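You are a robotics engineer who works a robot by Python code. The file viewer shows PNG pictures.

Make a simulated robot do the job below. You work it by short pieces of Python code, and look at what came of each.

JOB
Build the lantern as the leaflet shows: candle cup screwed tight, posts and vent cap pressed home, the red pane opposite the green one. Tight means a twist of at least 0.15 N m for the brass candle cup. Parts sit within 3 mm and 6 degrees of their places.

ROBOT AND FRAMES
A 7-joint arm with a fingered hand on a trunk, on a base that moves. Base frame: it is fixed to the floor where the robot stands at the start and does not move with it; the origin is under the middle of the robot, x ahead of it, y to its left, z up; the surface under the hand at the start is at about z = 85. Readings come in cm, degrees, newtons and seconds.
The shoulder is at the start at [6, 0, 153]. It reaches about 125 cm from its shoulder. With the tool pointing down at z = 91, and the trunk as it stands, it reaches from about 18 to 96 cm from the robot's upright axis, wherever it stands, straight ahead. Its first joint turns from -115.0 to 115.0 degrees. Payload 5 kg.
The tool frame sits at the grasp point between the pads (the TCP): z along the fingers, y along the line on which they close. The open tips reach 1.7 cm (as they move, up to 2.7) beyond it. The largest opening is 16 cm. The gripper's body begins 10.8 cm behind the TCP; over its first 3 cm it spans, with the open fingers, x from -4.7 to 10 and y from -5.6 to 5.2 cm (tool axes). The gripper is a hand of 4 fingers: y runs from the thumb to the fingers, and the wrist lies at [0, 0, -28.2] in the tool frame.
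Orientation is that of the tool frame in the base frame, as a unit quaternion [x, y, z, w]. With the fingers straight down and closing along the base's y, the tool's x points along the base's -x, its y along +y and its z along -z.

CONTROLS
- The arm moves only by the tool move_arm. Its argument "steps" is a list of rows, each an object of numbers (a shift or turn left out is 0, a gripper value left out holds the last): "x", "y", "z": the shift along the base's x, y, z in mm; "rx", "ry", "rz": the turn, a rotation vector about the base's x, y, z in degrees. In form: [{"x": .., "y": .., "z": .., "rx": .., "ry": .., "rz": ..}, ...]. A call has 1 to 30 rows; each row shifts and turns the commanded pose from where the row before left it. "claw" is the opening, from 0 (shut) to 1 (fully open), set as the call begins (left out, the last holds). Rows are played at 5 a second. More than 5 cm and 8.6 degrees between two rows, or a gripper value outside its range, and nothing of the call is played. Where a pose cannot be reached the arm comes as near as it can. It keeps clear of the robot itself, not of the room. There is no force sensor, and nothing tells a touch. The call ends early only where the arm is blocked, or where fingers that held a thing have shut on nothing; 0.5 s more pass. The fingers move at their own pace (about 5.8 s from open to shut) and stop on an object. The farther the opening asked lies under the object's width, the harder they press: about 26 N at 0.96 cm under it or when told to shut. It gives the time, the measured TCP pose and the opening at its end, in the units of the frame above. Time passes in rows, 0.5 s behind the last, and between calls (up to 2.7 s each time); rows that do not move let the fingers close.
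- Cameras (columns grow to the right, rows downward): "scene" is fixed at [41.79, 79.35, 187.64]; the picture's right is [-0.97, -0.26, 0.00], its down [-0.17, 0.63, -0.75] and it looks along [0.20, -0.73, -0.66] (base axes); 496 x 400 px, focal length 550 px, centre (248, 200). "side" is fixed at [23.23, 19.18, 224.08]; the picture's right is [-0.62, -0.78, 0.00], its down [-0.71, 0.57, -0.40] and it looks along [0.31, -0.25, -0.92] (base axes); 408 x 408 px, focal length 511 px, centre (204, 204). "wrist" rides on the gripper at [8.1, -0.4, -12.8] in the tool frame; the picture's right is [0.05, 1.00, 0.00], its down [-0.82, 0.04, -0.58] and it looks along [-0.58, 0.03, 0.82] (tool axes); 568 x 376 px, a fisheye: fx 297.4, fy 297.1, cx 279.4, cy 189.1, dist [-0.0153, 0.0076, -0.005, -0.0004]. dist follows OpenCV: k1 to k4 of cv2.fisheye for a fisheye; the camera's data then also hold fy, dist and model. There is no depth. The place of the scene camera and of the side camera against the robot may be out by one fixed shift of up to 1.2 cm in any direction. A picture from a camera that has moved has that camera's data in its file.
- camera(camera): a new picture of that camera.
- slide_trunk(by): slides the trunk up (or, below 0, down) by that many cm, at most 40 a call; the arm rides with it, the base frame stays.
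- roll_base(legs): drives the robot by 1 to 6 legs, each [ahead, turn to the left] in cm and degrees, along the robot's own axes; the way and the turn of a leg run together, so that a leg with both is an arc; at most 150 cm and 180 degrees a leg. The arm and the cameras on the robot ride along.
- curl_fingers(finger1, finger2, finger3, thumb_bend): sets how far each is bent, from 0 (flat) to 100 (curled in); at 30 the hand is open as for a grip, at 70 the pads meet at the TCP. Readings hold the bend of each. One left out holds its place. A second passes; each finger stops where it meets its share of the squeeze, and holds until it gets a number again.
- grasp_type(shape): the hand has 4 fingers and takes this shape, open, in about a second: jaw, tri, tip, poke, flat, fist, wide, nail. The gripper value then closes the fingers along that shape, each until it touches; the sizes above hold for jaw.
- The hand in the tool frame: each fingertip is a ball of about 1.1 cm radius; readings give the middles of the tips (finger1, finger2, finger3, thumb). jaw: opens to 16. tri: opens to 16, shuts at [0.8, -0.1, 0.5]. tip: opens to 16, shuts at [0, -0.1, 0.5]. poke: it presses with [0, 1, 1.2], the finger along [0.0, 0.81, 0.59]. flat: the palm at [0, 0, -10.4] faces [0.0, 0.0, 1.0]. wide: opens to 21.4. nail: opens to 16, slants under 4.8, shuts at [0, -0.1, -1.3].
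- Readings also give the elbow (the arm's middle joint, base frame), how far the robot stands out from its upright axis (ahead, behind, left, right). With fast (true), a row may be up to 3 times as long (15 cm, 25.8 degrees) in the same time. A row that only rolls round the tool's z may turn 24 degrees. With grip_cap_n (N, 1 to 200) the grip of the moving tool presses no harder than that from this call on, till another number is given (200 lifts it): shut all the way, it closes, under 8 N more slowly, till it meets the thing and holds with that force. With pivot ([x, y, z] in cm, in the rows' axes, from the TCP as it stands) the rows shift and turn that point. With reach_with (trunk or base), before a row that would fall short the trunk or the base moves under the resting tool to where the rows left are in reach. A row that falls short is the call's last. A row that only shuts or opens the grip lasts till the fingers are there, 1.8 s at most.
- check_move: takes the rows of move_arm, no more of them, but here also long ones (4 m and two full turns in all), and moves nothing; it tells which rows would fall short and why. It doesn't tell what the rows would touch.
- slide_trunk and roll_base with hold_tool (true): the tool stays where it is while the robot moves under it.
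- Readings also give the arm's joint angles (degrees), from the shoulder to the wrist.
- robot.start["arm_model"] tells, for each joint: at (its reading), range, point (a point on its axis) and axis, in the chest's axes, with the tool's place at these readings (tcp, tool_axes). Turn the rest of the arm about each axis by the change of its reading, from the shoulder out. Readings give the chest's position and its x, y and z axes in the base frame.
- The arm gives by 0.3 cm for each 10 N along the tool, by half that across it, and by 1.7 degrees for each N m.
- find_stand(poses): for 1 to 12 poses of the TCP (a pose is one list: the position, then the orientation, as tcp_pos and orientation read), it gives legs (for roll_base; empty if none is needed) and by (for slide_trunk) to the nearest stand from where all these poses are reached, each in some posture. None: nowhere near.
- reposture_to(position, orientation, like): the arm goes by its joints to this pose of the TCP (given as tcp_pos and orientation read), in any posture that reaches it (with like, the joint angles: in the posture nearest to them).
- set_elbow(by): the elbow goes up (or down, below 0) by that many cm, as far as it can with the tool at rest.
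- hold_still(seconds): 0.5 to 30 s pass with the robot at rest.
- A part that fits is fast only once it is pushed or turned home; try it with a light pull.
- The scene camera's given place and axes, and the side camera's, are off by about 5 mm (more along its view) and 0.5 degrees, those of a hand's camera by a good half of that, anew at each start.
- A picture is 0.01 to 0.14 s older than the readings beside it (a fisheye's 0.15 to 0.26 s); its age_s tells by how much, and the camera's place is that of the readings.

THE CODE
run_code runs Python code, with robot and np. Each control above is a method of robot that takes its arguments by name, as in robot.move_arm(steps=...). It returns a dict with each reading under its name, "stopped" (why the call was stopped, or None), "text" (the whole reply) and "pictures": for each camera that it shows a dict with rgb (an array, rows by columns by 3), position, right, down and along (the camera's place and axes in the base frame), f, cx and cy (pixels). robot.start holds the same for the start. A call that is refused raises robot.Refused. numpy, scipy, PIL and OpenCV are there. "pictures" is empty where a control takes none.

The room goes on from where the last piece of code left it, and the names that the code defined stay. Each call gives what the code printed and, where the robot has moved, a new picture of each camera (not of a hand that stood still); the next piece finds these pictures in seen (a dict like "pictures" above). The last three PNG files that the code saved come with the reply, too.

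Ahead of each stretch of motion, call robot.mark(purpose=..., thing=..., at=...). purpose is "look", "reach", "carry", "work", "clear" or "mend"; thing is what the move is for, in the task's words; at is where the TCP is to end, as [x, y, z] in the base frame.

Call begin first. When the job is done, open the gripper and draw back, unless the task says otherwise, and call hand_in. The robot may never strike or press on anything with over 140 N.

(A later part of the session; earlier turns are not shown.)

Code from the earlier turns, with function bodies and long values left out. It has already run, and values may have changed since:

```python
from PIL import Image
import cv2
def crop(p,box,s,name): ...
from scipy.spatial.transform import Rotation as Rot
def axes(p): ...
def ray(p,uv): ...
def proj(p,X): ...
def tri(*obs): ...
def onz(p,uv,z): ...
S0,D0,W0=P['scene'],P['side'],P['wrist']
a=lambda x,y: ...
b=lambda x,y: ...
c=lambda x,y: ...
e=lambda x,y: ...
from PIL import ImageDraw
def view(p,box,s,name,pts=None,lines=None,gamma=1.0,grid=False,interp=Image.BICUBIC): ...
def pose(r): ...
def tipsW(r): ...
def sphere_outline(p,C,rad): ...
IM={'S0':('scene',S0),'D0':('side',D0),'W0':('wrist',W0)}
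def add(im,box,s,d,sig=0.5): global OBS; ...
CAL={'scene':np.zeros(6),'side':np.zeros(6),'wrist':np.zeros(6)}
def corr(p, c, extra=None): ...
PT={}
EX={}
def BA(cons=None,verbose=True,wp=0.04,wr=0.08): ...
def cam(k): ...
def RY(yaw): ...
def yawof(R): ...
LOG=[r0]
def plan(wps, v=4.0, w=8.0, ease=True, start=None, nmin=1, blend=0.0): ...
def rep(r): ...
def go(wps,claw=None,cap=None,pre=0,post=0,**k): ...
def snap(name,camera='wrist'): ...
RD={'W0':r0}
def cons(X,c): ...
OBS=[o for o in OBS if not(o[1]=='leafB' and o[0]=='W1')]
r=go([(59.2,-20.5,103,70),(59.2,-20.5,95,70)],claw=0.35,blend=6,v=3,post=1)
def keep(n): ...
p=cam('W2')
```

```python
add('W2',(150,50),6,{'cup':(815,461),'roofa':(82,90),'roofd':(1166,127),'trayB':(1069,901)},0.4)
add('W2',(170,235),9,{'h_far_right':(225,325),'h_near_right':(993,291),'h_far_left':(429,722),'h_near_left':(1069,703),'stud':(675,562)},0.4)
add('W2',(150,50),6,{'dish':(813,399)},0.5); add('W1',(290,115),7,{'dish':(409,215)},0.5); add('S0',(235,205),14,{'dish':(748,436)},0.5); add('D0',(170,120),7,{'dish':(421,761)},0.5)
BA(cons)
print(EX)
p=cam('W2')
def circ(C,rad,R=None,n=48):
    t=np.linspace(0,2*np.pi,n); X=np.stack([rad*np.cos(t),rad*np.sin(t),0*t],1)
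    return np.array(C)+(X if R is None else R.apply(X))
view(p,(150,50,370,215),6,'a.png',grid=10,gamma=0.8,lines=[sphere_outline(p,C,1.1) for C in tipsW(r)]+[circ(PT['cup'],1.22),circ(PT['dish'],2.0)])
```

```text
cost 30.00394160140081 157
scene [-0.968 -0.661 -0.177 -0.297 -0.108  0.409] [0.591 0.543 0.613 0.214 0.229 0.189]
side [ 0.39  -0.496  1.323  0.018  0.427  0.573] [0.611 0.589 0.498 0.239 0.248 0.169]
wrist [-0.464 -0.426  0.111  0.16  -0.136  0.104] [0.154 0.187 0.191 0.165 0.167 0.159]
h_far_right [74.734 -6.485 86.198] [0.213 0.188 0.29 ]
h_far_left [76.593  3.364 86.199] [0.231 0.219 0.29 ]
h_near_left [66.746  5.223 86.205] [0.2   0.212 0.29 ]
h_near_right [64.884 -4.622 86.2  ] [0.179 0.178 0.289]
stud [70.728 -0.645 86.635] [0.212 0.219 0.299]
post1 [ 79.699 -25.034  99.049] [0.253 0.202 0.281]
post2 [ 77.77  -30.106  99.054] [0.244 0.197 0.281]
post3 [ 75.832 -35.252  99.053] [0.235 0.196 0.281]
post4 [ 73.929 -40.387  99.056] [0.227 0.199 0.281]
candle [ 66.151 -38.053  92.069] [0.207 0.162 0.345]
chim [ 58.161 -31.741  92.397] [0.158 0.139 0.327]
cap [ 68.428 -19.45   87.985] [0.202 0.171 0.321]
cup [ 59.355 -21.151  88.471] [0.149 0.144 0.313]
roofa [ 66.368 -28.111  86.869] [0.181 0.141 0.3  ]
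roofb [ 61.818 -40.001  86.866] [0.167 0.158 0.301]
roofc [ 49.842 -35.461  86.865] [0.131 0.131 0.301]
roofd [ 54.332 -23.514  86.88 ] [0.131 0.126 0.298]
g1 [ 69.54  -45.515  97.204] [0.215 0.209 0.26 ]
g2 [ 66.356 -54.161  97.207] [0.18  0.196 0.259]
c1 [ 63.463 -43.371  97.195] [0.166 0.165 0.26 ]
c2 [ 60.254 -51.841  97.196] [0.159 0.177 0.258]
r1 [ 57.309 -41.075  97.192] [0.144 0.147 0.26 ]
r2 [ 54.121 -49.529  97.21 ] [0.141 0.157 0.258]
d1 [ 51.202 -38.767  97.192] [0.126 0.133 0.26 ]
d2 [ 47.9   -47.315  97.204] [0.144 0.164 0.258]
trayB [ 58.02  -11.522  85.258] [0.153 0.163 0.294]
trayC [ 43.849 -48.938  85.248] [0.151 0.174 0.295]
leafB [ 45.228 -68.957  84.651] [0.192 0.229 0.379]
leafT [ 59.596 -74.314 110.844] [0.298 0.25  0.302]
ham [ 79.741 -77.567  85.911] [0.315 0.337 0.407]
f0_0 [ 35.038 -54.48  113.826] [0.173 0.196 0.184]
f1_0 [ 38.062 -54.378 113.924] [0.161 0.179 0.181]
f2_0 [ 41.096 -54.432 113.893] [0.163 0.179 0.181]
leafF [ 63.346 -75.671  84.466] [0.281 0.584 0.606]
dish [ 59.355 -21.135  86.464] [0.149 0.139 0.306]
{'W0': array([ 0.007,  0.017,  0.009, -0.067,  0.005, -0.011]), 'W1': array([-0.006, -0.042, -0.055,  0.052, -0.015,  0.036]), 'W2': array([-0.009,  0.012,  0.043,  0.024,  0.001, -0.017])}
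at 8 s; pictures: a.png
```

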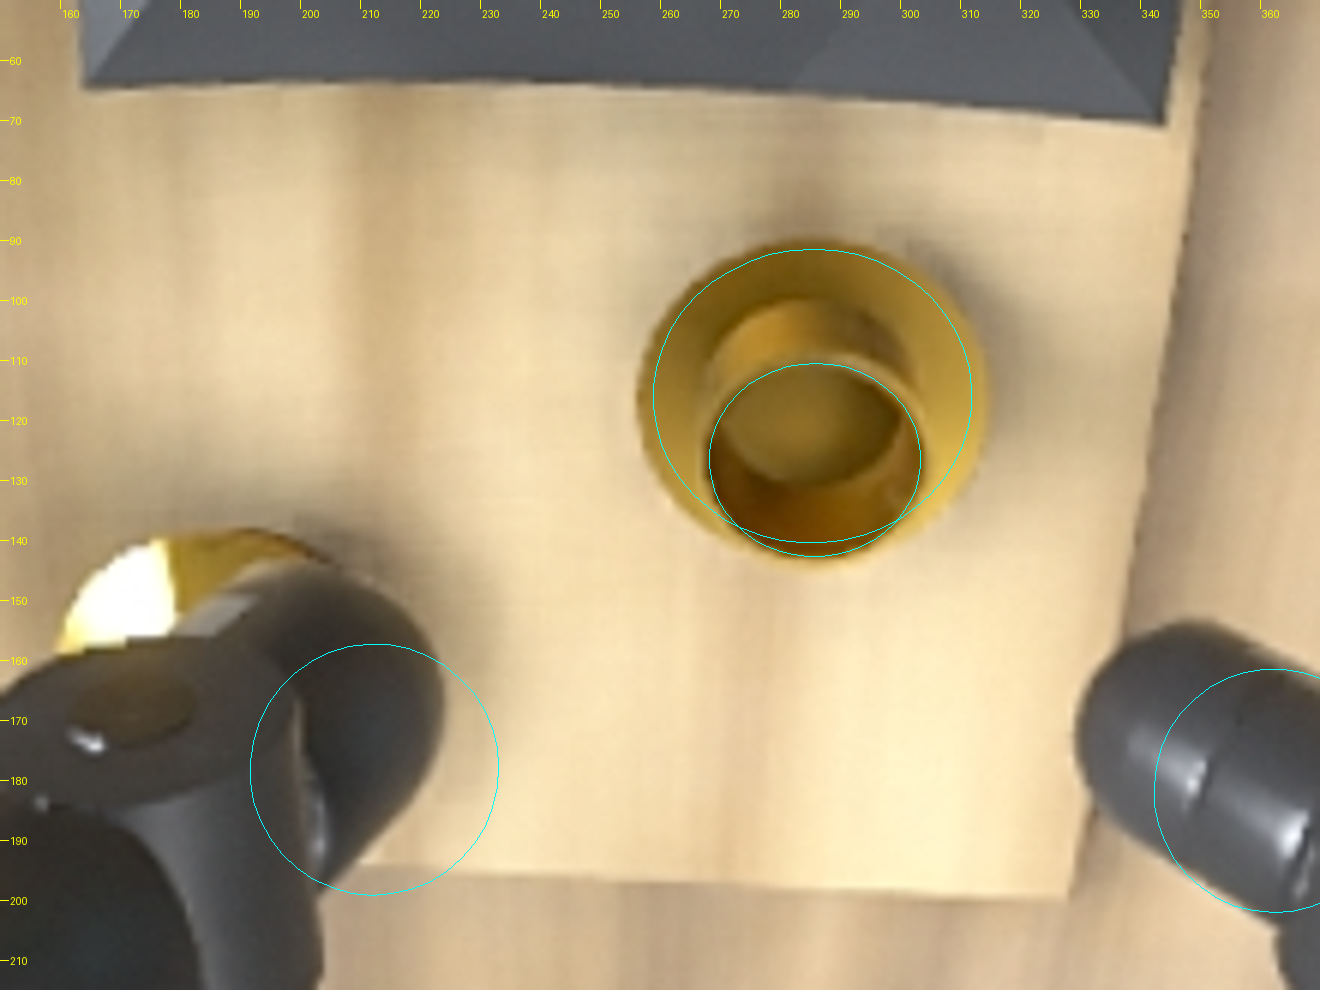

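```python
r=robot.hold_still(seconds=0.5); LOG.append(r); print(r['text'])
q=robot.camera(camera='wrist')['pictures']['wrist']
print({k:v for k,v in q.items() if k!='rgb'}); print({k:v for k,v in IM['W2'][1].items() if k!='rgb'})
def shift(p1,p2,box):
    g=lambda p:cv2.cvtColor(np.asarray(p['rgb']).astype(np.uint8),cv2.COLOR_RGB2GRAY).astype(np.float32)[box[1]:box[3],box[0]:box[2]]
    M=np.eye(2,3,dtype=np.float32); cc,M=cv2.findTransformECC(g(p1),g(p2),M,cv2.MOTION_TRANSLATION); return M[:,2],cc
for bx in [(245,80,325,150),(170,235,315,330),(325,150,370,200),(190,155,230,200)]: print(shift(IM['W2'][1],q,bx))
print(proj(q,PT['cup'])-proj(IM['W2'][1],PT['cup']),proj(q,PT['stud'])-proj(IM['W2'][1],PT['stud']))
IM['W2b']=('wrist',q);RD['W2b']=r
view(q,(150,100,550,260),3.5,'a.png',grid=10,gamma=0.8,lines=[sphere_outline(q,C,1.1) for C in tipsW(r)])
```

```text
clock: 8.2
tcp_pos: [59.29, -20.77, 95.06]
orientation: [-0.572, 0.82, 0.0, 0.001]
finger_gap: 5.71
shape: tip
bend: [1.0, 56.0, 2.0, 55.0]
fingertips: [[2.97, 12.44, -1.51], [0.06, 3.88, 0.6], [-3.03, 12.31, -1.52], [0.0, -4.14, 0.43]]
joint angles: [34.0, 68.8, 14.0, 105.8, -64.7, 14.0, -124.6]
elbow: [46.55, -26.01, 167.0]
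trunk travel left (down, up): [-88.5, 10.5]
robot x, y, heading: [-0.08, 0.07, -0.0]
stands out: [68.2, 31.0, 35.0, 35.0]
chest position: [0.09, 0.8, 153.03]
chest axes: [[1.0, 0.0, 0.0002], [0.0, 1.0, -0.006], [-0.0002, 0.006, 1.0]]
{'position': array([ 57.01, -28.36, 107.89]), 'right': array([-0.956,  0.295, -0.001]), 'down': array([0.24 , 0.78 , 0.578]), 'along': array([ 0.171,  0.552, -0.816]), 'f': 297.4, 'cx': 279.4, 'cy': 189.1, 'fy': 297.1, 'dist': array([-0.015,  0.008, -0.005, -0.   ]), 'model': 'fisheye', 'age_s': 0.22}
{'position': array([ 56.93, -28.65, 107.83]), 'right': array([-0.955,  0.296, -0.001]), 'down': array([0.241, 0.779, 0.578]), 'along': array([ 0.172,  0.552, -0.816]), 'f': 297.4, 'cx': 279.4, 'cy': 189.1, 'fy': 297.1, 'dist': array([-0.015,  0.008, -0.005, -0.   ]), 'model': 'fisheye', 'age_s': 0.208}
(array([-0.045,  0.949], dtype=float32), 0.998060667663235)
(array([0.095, 0.403], dtype=float32), 0.9887405230731213)
(array([0.022, 0.028], dtype=float32), 0.9998669292228147)
(array([-0.04 ,  0.147], dtype=float32), 0.9989131775523947)
[-0.434 -4.066] [-0.808 -1.588]
at 8 s; pictures: scene, wrist, side, a.png
```

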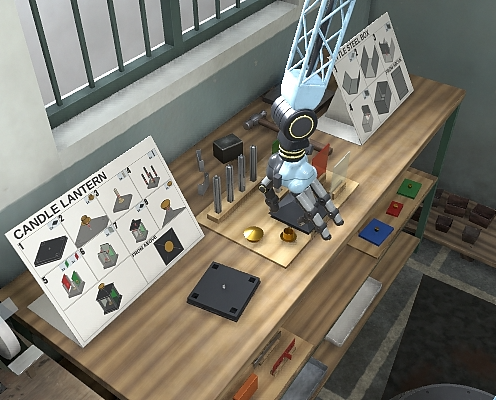

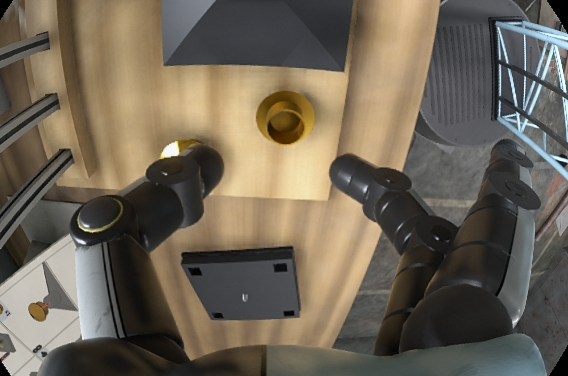

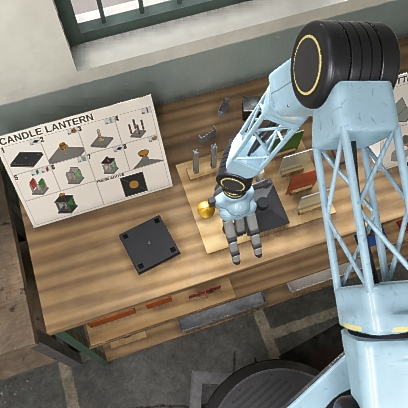

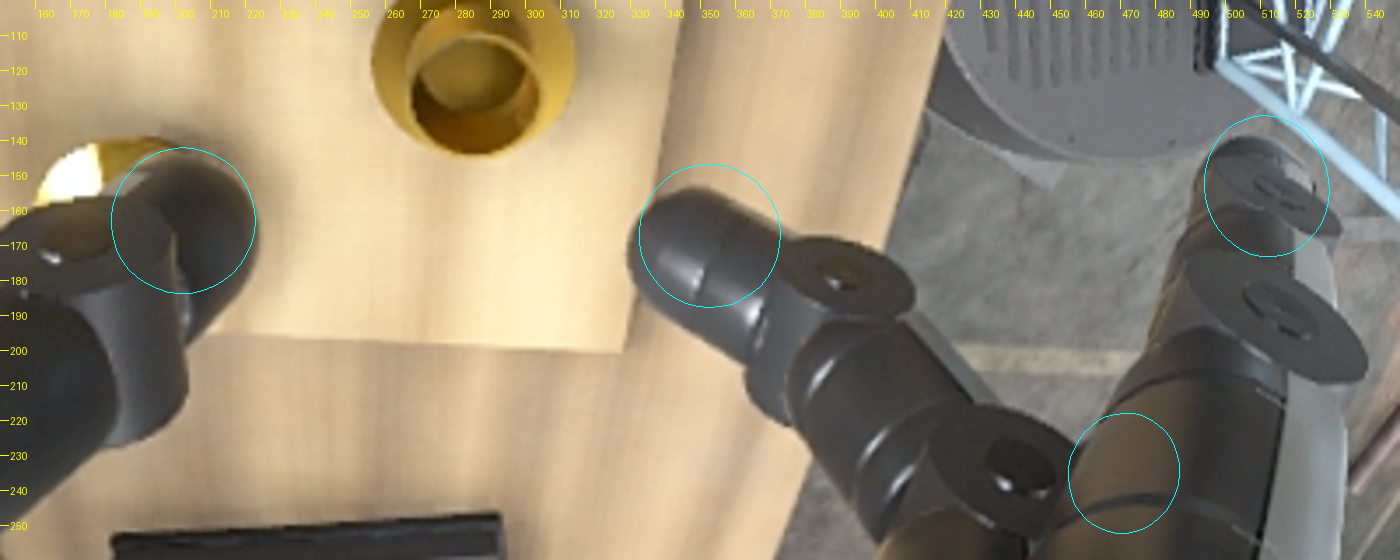

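```python
print(seen['wrist']['position'],shift(IM['W2'][1],seen['wrist'],(245,80,325,150)))
SER=[]
for i in range(8):
    rr=robot.camera(camera='wrist'); q=rr['pictures']['wrist']; SER.append(q)
    print(q['position'],q['along'].tolist(),q['age_s'],shift(IM['W2'][1],q,(245,80,325,150))[0],rr['taken'])
r=robot.hold_still(seconds=0.5); LOG.append(r); print(r['text'])
```

```text
[ 57.01 -28.36 107.89] (array([-0.052,  0.95 ], dtype=float32), 0.9980662495030007)
[ 57.01 -28.36 107.89] [0.171, 0.5519, -0.8162] 0.22 [-0.052  0.978] 
[ 57.01 -28.36 107.89] [0.171, 0.5519, -0.8162] 0.22 [-0.047  0.956] 
[ 57.01 -28.36 107.89] [0.171, 0.5519, -0.8162] 0.22 [-0.064  0.976] 
[ 57.01 -28.36 107.89] [0.171, 0.5519, -0.8162] 0.22 [-0.051  0.978] 
[ 57.01 -28.36 107.89] [0.171, 0.5519, -0.8162] 0.22 [-0.057  0.954] 
[ 57.01 -28.36 107.89] [0.171, 0.5519, -0.8162] 0.22 [-0.058  0.964] 
[ 57.01 -28.36 107.89] [0.171, 0.5519, -0.8162] 0.22 [-0.056  0.953] 
[ 57.01 -28.36 107.89] [0.171, 0.5519, -0.8162] 0.22 [-0.046  0.969] 
clock: 8.8
tcp_pos: [59.29, -20.73, 95.06]
orientation: [-0.572, 0.82, 0.0, 0.001]
finger_gap: 5.71
shape: tip
bend: [1.0, 56.0, 2.0, 55.0]
fingertips: [[2.97, 12.44, -1.51], [0.06, 3.88, 0.6], [-3.03, 12.31, -1.52], [0.0, -4.14, 0.43]]
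joint angles: [33.9, 68.8, 13.9, 105.8, -64.7, 14.0, -124.6]
elbow: [46.55, -26.01, 167.0]
trunk travel left (down, up): [-88.5, 10.5]
robot x, y, heading: [-0.08, 0.07, -0.0]
stands out: [68.2, 31.0, 35.1, 35.0]
chest position: [0.09, 0.84, 153.03]
chest axes: [[1.0, 0.0, 0.0002], [0.0, 1.0, -0.0062], [-0.0002, 0.0062, 1.0]]
at 9 s; pictures: scene, wrist, side
```

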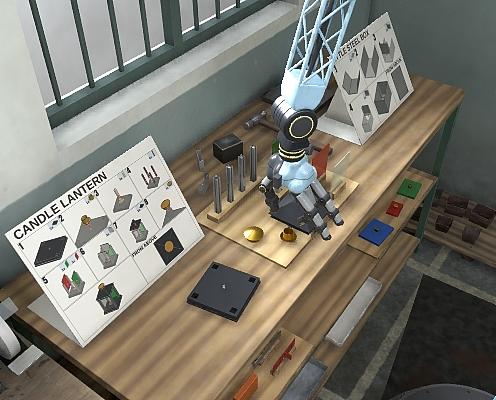

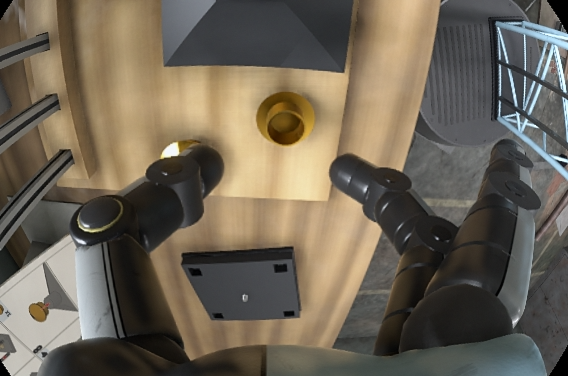

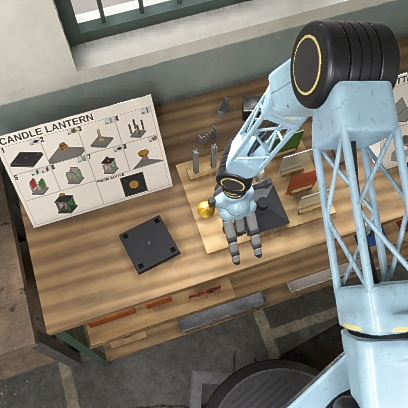

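```python
IM['W2c']=('wrist',seen['wrist']);RD['W2c']=r
print(shift(IM['W2'][1],seen['wrist'],(245,80,325,150)),shift(IM['W2'][1],seen['wrist'],(170,235,315,330)))
for k in ['W0','W1','W2','W2b','W2c']:
    t,R=pose(RD[k]); p=IM[k][1]
    print(k,t,p['position'],R.inv().apply(p['position']-t),R.inv().apply(p['along']),R.inv().apply(p['right']))
```

```text
(array([0.071, 1.785], dtype=float32), 0.9978365162201251) (array([0.236, 0.74 ], dtype=float32), 0.9953505287309441)
W0 [ 38.02 -63.4  114.56] [ 29.91 -63.88 127.43] [  8.084  -0.48  -12.886] [-0.576  0.03   0.817] [0.053 0.999 0.   ]
W1 [ 55.28 -32.94 109.12] [ 48.24 -36.7  122.  ] [  8.023  -0.487 -12.845] [-0.578  0.03   0.815] [0.053 0.999 0.001]
W2 [ 59.31 -20.68  95.03] [ 56.93 -28.65 107.83] [  8.26   -0.548 -12.826] [-0.575  0.031  0.818] [ 0.052  0.999 -0.001]
W2b [ 59.29 -20.77  95.06] [ 57.01 -28.36 107.89] [  7.889  -0.496 -12.842] [-0.576  0.031  0.817] [ 0.054  0.999 -0.   ]
W2c [ 59.29 -20.73  95.06] [ 57.01 -28.32 107.9 ] [  7.889  -0.496 -12.852] [-0.575  0.031  0.817] [ 0.054  0.999 -0.   ]
at 9 s; pictures: none, as the robot has not moved
```

```python
ks=['W0','W1','W2','W2b']
MP=np.array([8.08,-0.48,-12.85])
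MR=Rot.from_matrix([(pose(RD[k])[1].inv().as_matrix()@axes(IM[k][1]).T) for k in ks]).mean()
def fromtcp(p,r):
    t,R=pose(r); q=dict(p); q['stated']=np.array(p.get('stated',p['position']))
    Rc=Rot.from_matrix([axes(p).T,(R*MR).as_matrix()]).mean()
    q['position']=t+R.apply(MP); q['right'],q['down'],q['along']=Rc.as_matrix().T; return q
for k in ['W0','W1','W2','W2b','W2c']: IM[k]=('wrist',fromtcp(IM[k][1],RD[k]))
IM['W2b'][1]['rgb']=np.mean([q['rgb'] for q in SER],0)
def toolcam(p,c=None):
    q=dict(p); q['position']=MP.copy(); q['right'],q['down'],q['along']=MR.as_matrix().T
    return corr(q,CAL['wrist'] if c is None else c)
def mosaic(ims,name,cols=3):
    w=max(i.width for i in ims);h=max(i.height for i in ims); M=Image.new('RGB',(w*min(cols,len(ims)),h*((len(ims)-1)//cols+1)))
    for j,i in enumerate(ims): M.paste(i,((j%cols)*w,(j//cols)*h))
    M.save(name)
ims=[]
for k,i in [('W2b',3),('W2b',1),('W2b',0),('W1',3),('W1',1),('W0',0)]:
    q=toolcam(IM[k][1],np.zeros(6)); C=np.array(RD[k]['fingertips'][i]); u=np.round(proj(q,C)); print(k,i,u-30,proj(q,C))
    ims.append(view(q,(u[0]-30,u[1]-30,u[0]+30,u[1]+30),8,None,lines=[sphere_outline(q,C,1.2 if i==3 else 1.05)],pts=[C],gamma=0.7,grid=10))
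mosaic(ims,'a.png')
```

```text
W2b 3 [173. 136.] [202.509 165.967]
W2b 1 [322. 140.] [351.979 170.085]
W2b 0 [481. 126.] [510.608 155.879]
W1 3 [ 89. 135.] [118.832 165.035]
W1 1 [402. 145.] [431.733 175.236]
W0 0 [415.  99.] [445.278 128.935]
at 9 s; pictures: a.png
```

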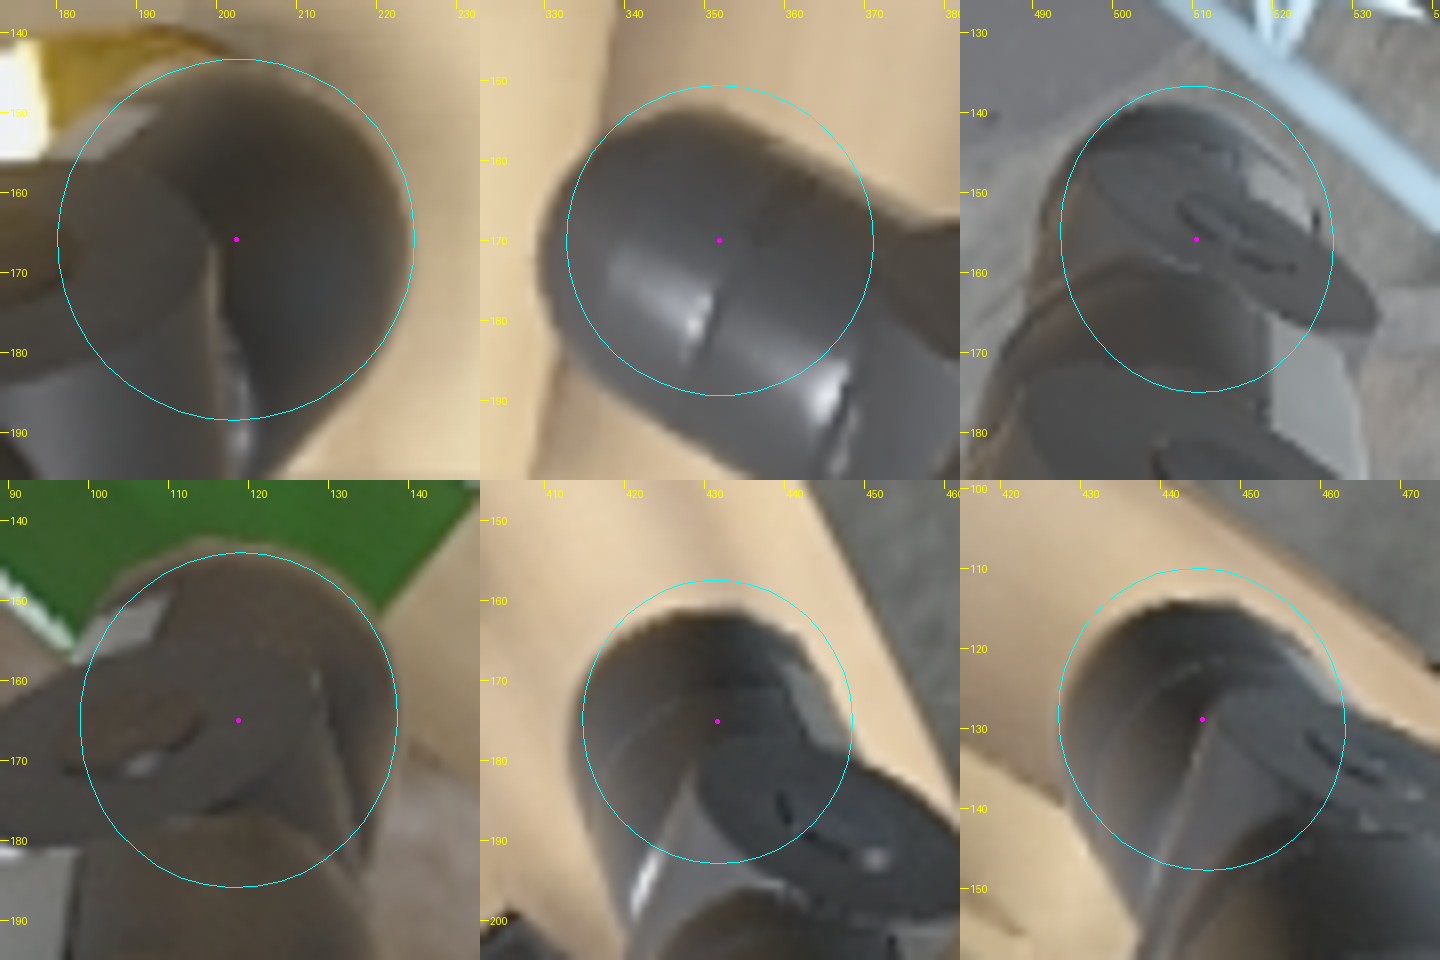

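```python
FT=[('W2b',3,(202,166.5)),('W2b',1,(348.5,172.5)),('W2b',0,(508,158)),('W1',3,(117.5,164.5)),('W1',1,(430,178)),('W0',0,(445,132))]
FX=np.array([RD[k]['fingertips'][i] for k,i,u in FT]);FU=np.array([u for k,i,u in FT])
def cons2(X,c):
    return cons(X,c)+list(((proj(toolcam(W0,c['wrist']),FX)-FU)/2.5).ravel())
BA(cons2,wp=0.07,wr=0.08); print(EX)
```

```text
cost 27.348423891891336 169
scene [-0.311 -0.426 -0.141 -0.24  -0.262  0.078] [0.553 0.537 0.586 0.209 0.218 0.174]
side [ 0.516 -0.394  1.232 -0.116  0.333  0.196] [0.613 0.587 0.467 0.237 0.247 0.15 ]
wrist [ 0.036 -0.056 -0.091  0.204  0.071 -0.197] [0.081 0.069 0.109 0.156 0.159 0.15 ]
h_far_right [74.137 -5.971 86.71 ] [0.152 0.173 0.187]
h_far_left [75.92   3.836 86.711] [0.167 0.208 0.188]
h_near_left [66.116  5.617 86.717] [0.146 0.204 0.187]
h_near_right [64.33  -4.185 86.712] [0.128 0.167 0.186]
stud [70.115 -0.189 87.144] [0.155 0.208 0.202]
post1 [ 79.23  -24.402  99.494] [0.199 0.171 0.185]
post2 [ 77.347 -29.466  99.499] [0.194 0.159 0.185]
post3 [ 75.455 -34.605  99.498] [0.19  0.152 0.186]
post4 [ 73.598 -39.733  99.501] [0.187 0.149 0.186]
candle [ 65.826 -37.462  92.56 ] [0.169 0.114 0.264]
chim [ 57.827 -31.226  92.894] [0.12  0.103 0.243]
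cap [ 67.958 -18.92   88.498] [0.155 0.151 0.23 ]
cup [ 58.935 -20.668  88.997] [0.101 0.124 0.217]
roofa [ 65.956 -27.531  87.385] [0.127 0.107 0.195]
roofb [ 61.513 -39.433  87.383] [0.129 0.114 0.197]
roofc [ 49.554 -34.989  87.384] [0.104 0.097 0.196]
roofd [ 53.962 -23.043  87.397] [0.094 0.104 0.192]
g1 [ 69.244 -44.871  97.694] [0.176 0.169 0.16 ]
g2 [ 66.131 -53.493  97.7  ] [0.145 0.14  0.158]
c1 [ 63.184 -42.773  97.687] [0.128 0.109 0.16 ]
c2 [ 60.048 -51.23   97.69 ] [0.122 0.124 0.158]
r1 [ 57.045 -40.529  97.684] [0.106 0.095 0.16 ]
r2 [ 53.93  -48.973  97.707] [0.105 0.109 0.156]
d1 [ 50.947 -38.272  97.685] [0.092 0.087 0.16 ]
d2 [ 47.765 -46.804  97.699] [0.121 0.129 0.157]
trayB [ 57.546 -11.113  85.801] [0.11  0.154 0.191]
trayC [ 43.731 -48.438  85.795] [0.132 0.144 0.193]
leafB [ 45.194 -68.305  85.308] [0.169 0.187 0.311]
leafT [ 59.558 -73.541 111.267] [0.272 0.185 0.224]
ham [ 79.543 -76.634  86.484] [0.281 0.279 0.338]
f0_0 [ 35.022 -54.498 113.86 ] [0.172 0.197 0.187]
f1_0 [ 38.056 -54.35  113.935] [0.159 0.179 0.181]
f2_0 [ 41.092 -54.396 113.897] [0.16  0.178 0.18 ]
leafF [ 63.223 -74.846  85.099] [0.255 0.553 0.555]
dish [ 58.936 -20.652  87.001] [0.103 0.119 0.206]
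{'W0': array([ 0.015,  0.006,  0.019, -0.022,  0.002, -0.025]), 'W1': array([ 0.003, -0.106, -0.134,  0.034,  0.007,  0.026]), 'W2': array([-0.058,  0.029,  0.082,  0.018, -0.021, -0.008])}
at 9 s; pictures: none, as the robot has not moved
```

```python
def keep(n,avg=4):
    r=LOG[-1]
    for c,l in [('wrist','W'),('scene','S'),('side','D')]:
        ps=[robot.camera(camera=c)['pictures'][c] for _ in range(avg)]
        p=dict(ps[-1]); p['rgb']=np.mean([q['rgb'] for q in ps],0)
        IM['%s%s'%(l,n)]=(c,fromtcp(p,r) if c=='wrist' else p)
    RD['W%s'%n]=r; p=IM['W%s'%n][1]; print('stated-cam minus tcp-cam',p['stated']-p['position'])
    return cam('W%s'%n)
robot.mark(purpose='reach',thing='candle cup',at=[58.9,-20.6,88.95])
r=go((58.85,-20.5,88.95,70),claw=0.25,v=2,post=1)
p=keep(3)
view(p,(190,90,370,230),7,'a.png',grid=10,gamma=0.8,lines=[sphere_outline(p,C,1.1) for C in tipsW(r)]+[circ(PT['cup'],1.2),circ(PT['dish'],2.13)])
```

```text
t=10.4 tcp [ 58.89 -20.78  88.98] err [ 0.04 -0.28  0.03] yaw 69.80 (cmd 70.00) tilt [0.094 0.066] gap 4.07 stopped None
   tips [[3.01, 12.53, -1.48], [0.04, 2.98, 0.74], [-3.05, 12.25, -1.32], [0.0, -3.31, 0.4]] j [30.8, 74.9, 9.9, 101.4, -66.7, 10.0, -121.7]
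stated-cam minus tcp-cam [-0.109  0.033 -0.037]
at 10 s; pictures: scene, wrist, side, a.png
```

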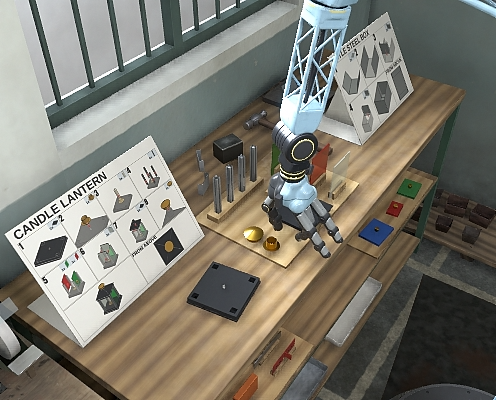

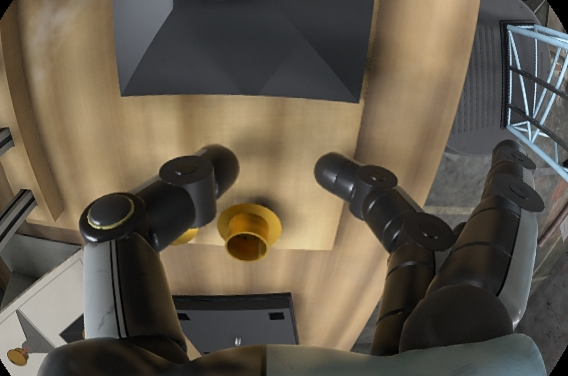

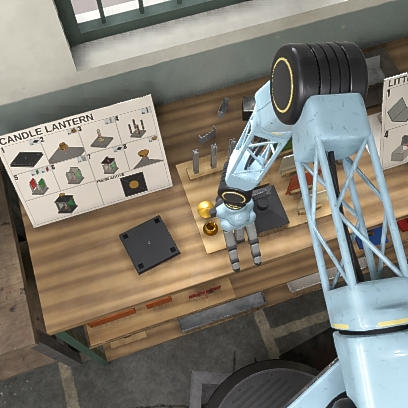

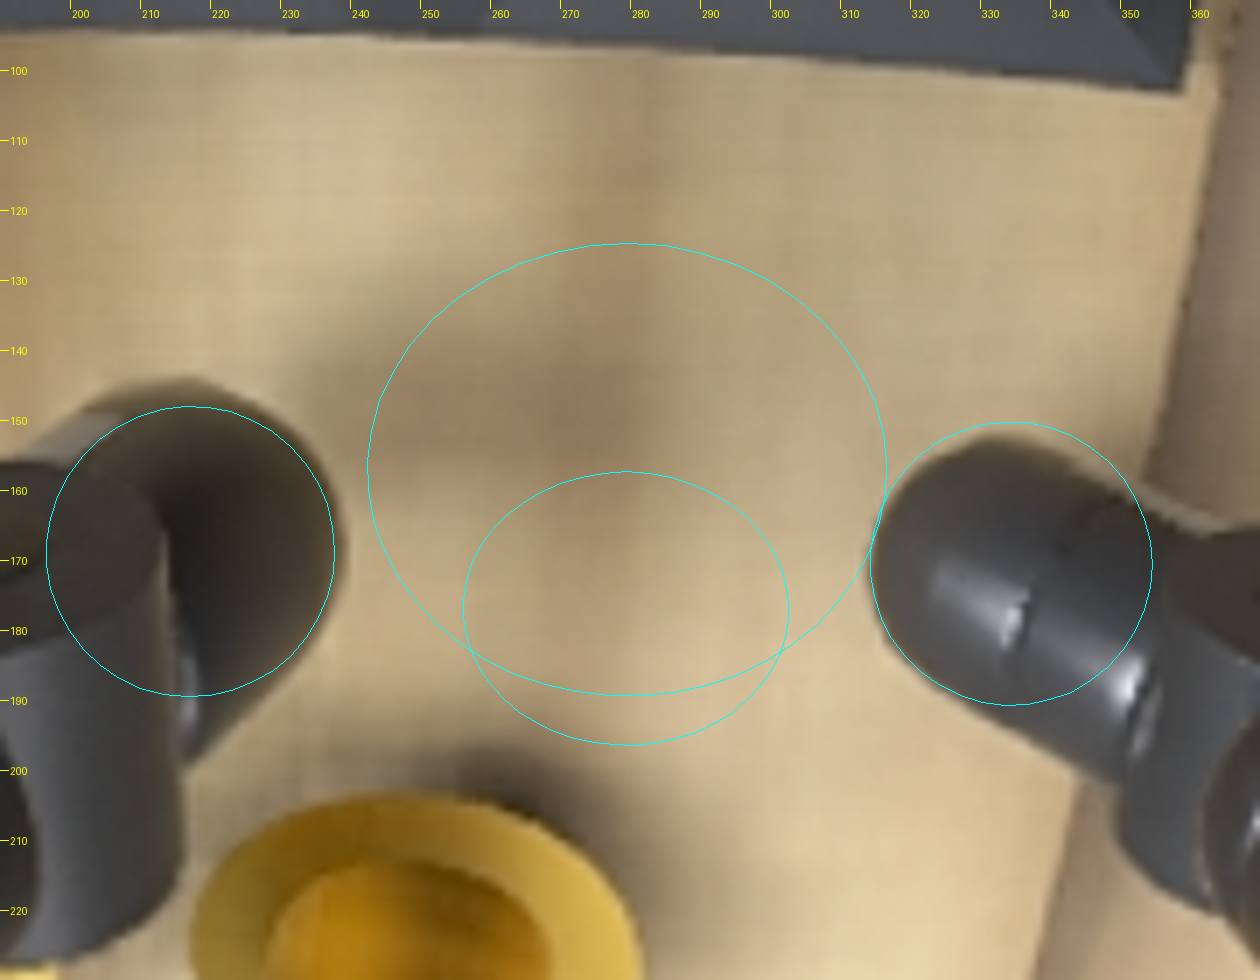

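```python
r=robot.hold_still(seconds=0.5); LOG.append(r); rep(r)
p=keep(4)
view(p,(170,130,350,280),7,'a.png',grid=10,gamma=0.8)
view(cam('S4'),(235,180,345,275),11,'b.png',grid=10,gamma=0.8,lines=[sphere_outline(cam('S4'),C,1.1) for C in tipsW(r)])
view(cam('D4'),(185,190,265,275),12,'c.png',grid=10,gamma=0.8)
```

```text
t=10.9 tcp [ 58.89 -20.77  88.98] err [ 0.04 -0.27  0.03] yaw 69.80 (cmd 70.00) tilt [0.094 0.066] gap 4.09 stopped None
   tips [[3.01, 12.53, -1.48], [-0.01, 3.02, 0.6], [-3.05, 12.25, -1.32], [0.0, -3.31, 0.4]] j [30.8, 74.9, 9.9, 101.5, -66.7, 10.0, -121.7]
stated-cam minus tcp-cam [-0.109  0.033 -0.037]
at 11 s; pictures: scene, wrist, side, a.png, b.png, c.png
```

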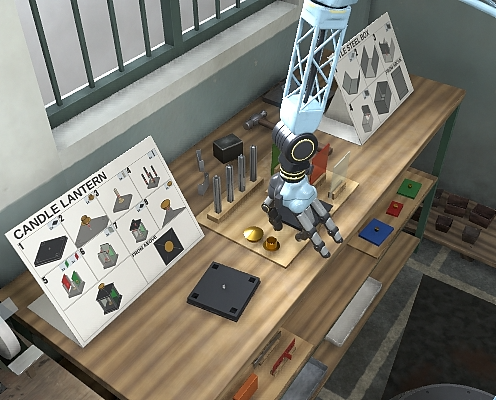

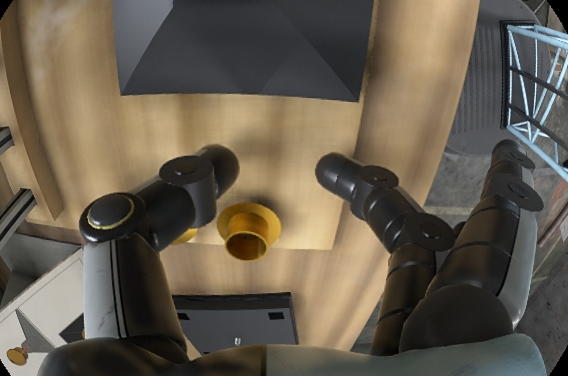

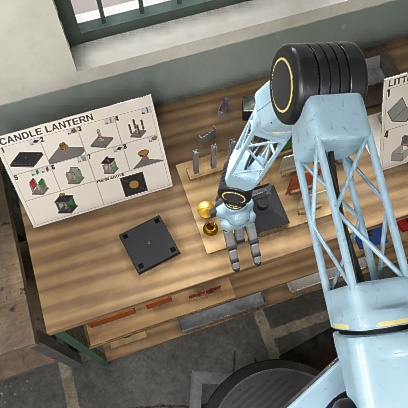

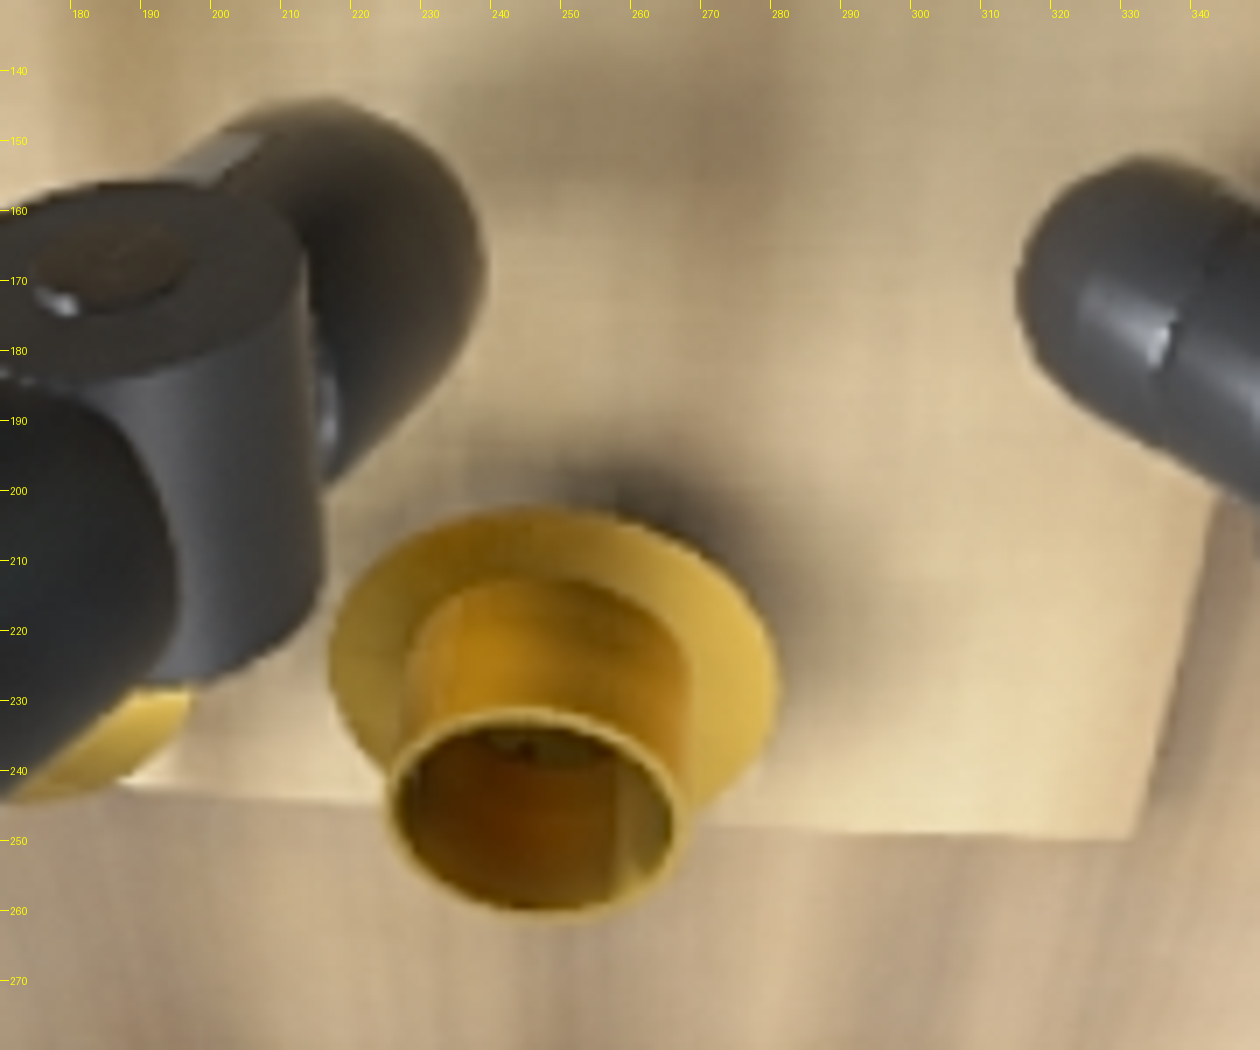

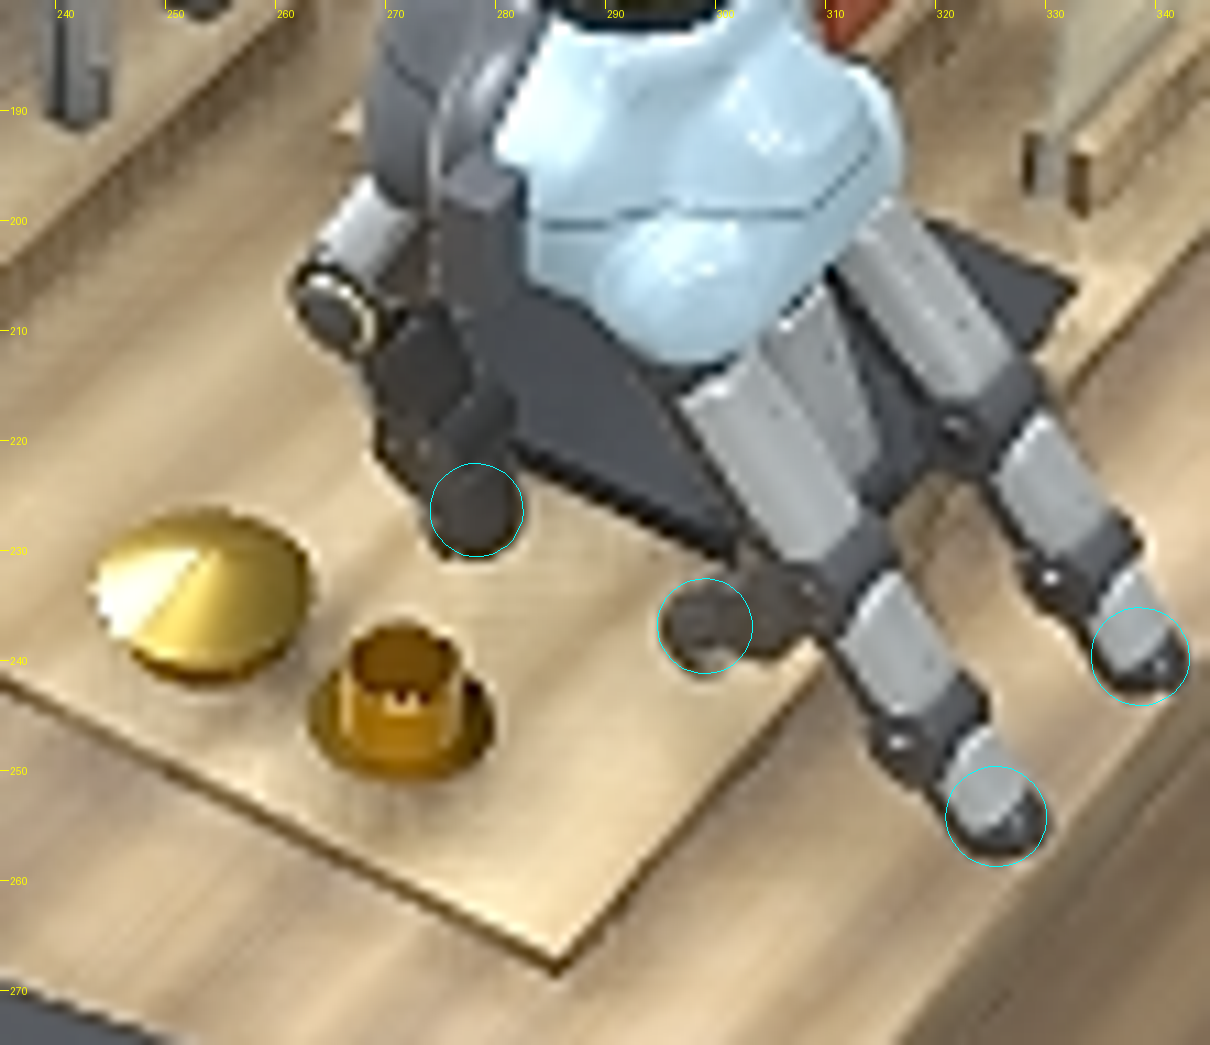

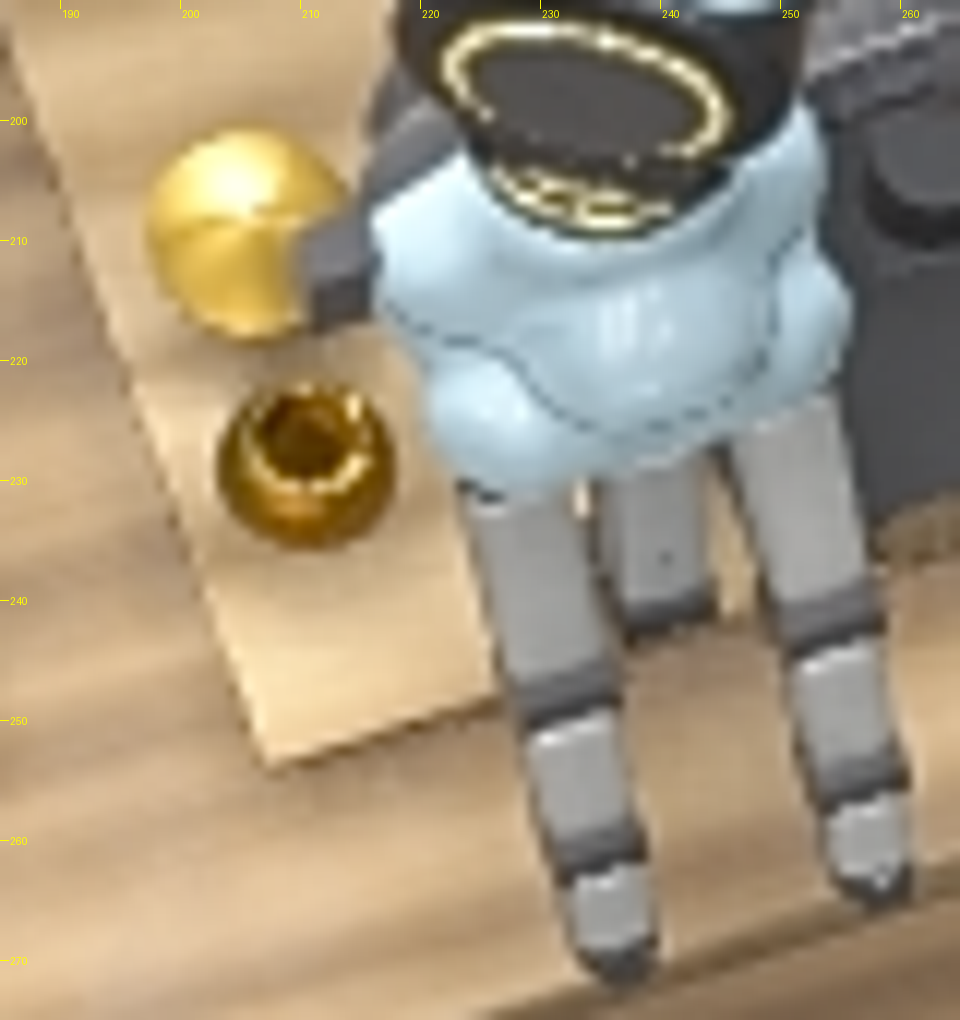

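```python
add('W4',(170,130),7,{'cupB':(537,816),'trayB':(1133,840)},0.4)
add('S4',(235,180),11,{'cupB':(403,662),'dishB':(402,722)},0.5)
add('D4',(185,190),12,{'cupB':(307,435),'dishB':(307,466)},0.5)
p=cam('W4')
def patches(k,names,name,h=12,s=12,gamma=0.7,cols=4,pts=None,mark=True):
    p=cam(k); ims=[]; out={}
    for n in names:
        X=(pts or PT)[n]; u=np.round(proj(p,X)).astype(int); out[n]=(u[0]-h,u[1]-h)
        im=view(p,(u[0]-h,u[1]-h,u[0]+h,u[1]+h),s,None,gamma=gamma,pts=[X] if mark else None); ImageDraw.Draw(im).text((3,3),n,fill=(255,255,0)); ImageDraw.Draw(im).rectangle([0,0,im.width-1,im.height-1],outline=(255,255,255)); ims.append(im)
    mosaic(ims,name,cols); PATCH[k]=(out,h,s,cols,list(names))
PATCH={}
def addp(k,d,sig=0.4):
    out,h,s,cols,names=PATCH[k]
    for n,(x,y) in d.items():
        j=names.index(n); add(k,out[n],s,{n:(x-(j%cols)*2*h*s,y-(j//cols)*2*h*s)},sig)
patches('W4',['roofa','roofd','h_near_right','h_far_right','stud','trayB'],'a.png')
print(tri(*[(cam(o[0]),o[2]) for o in OBS if o[1]=='cupB']))
```

```text
(array([ 62.46 , -16.265,  88.901]), array([0.028, 0.007, 0.033]))
at 11 s; pictures: a.png
```

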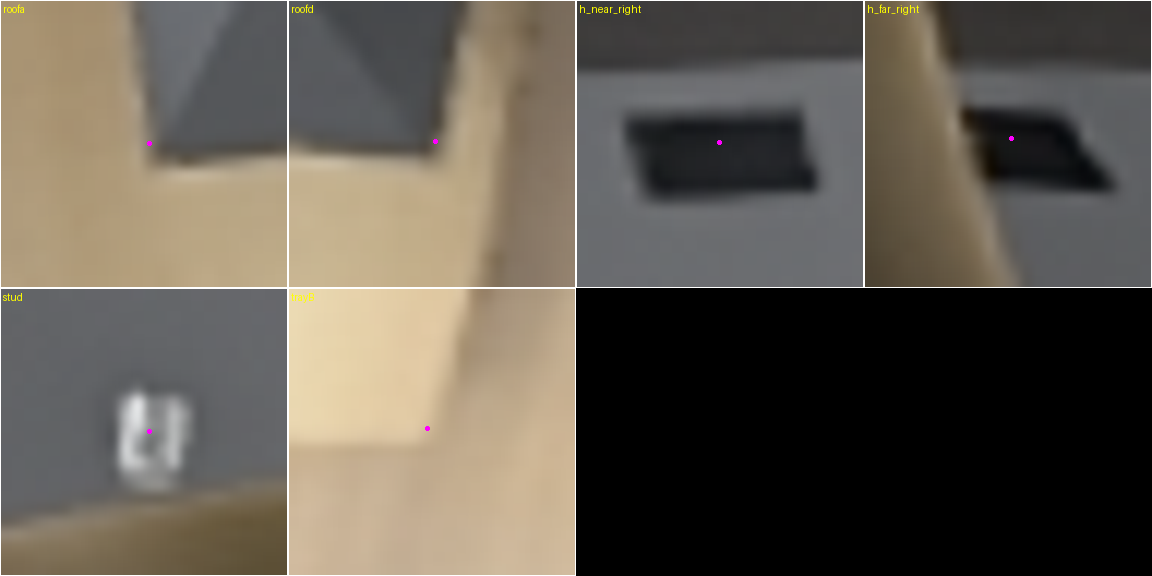

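```python
addp('W4',{'roofa':(149,170),'roofd':(438,164),'h_near_right':(722,153),'stud':(153,440)})
BA(cons2,wp=0.07,wr=0.08,verbose=False); print(EX); print({k:PT[k] for k in ['cup','dish','cupB','dishB','stud','trayB','cap']})
p=cam('W4'); C=PT['cupB']
view(p,(170,130,350,280),7,'a.png',grid=10,gamma=0.8,lines=[circ(C,1.33),circ(C-[0,0,1.9],2.13),circ(C-[0,0,1.9],1.33)])
robot.mark(purpose='mend',thing='candle cup',at=[C[0],C[1],89.0])
r=go([(58.85,-20.5,92.6,72),(C[0],C[1]+0.15,92.6,110),(C[0],C[1]+0.15,90.2,110)],claw=0.35,v=2,blend=1.5,post=1)
p=keep(5)
view(p,(170,90,390,240),6,'b.png',grid=10,gamma=0.8,lines=[sphere_outline(p,c_,1.1) for c_ in tipsW(r)]+[circ(C,1.33),circ(C-[0,0,1.9],2.13)])
```

```text
cost 28.32531255433818 183
scene [-0.309 -0.428 -0.17  -0.243 -0.265  0.069] [0.548 0.532 0.548 0.208 0.217 0.169]
side [ 0.55  -0.411  1.181 -0.13   0.311  0.185] [0.611 0.586 0.438 0.236 0.246 0.145]
wrist [ 0.033 -0.069 -0.1    0.173  0.104 -0.19 ] [0.079 0.068 0.108 0.147 0.152 0.148]
{'W0': array([ 0.02 ,  0.005,  0.02 , -0.02 ,  0.006, -0.025]), 'W1': array([ 0.012, -0.09 , -0.138,  0.033,  0.013,  0.02 ]), 'W2': array([-0.057,  0.068,  0.089,  0.007, -0.014, -0.021]), 'W4': array([-0.004, -0.051, -0.008,  0.011, -0.01 ,  0.019])}
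{'cup': array([ 58.933, -20.632,  89.02 ]), 'dish': array([ 58.933, -20.616,  87.026]), 'cupB': array([ 62.439, -16.28 ,  88.831]), 'dishB': array([ 62.428, -16.239,  86.951]), 'stud': array([70.103, -0.143, 87.176]), 'trayB': array([ 57.536, -11.077,  85.843]), 'cap': array([ 67.952, -18.883,  88.527])}
t=13.6 tcp [ 62.55 -16.26  90.18] err [ 0.111 -0.13  -0.02 ] yaw 109.95 (cmd 110.00) tilt [-0.066 -0.094] gap 5.61 stopped None
   tips [[3.01, 12.53, -1.48], [-0.06, 3.84, 0.67], [-3.05, 12.25, -1.32], [-0.03, -4.03, 0.41]] j [33.5, 76.1, 19.9, 99.6, -74.8, 20.0, -154.6]
stated-cam minus tcp-cam [0.017 0.04  0.002]
at 14 s; pictures: scene, wrist, side, a.png, b.png
```

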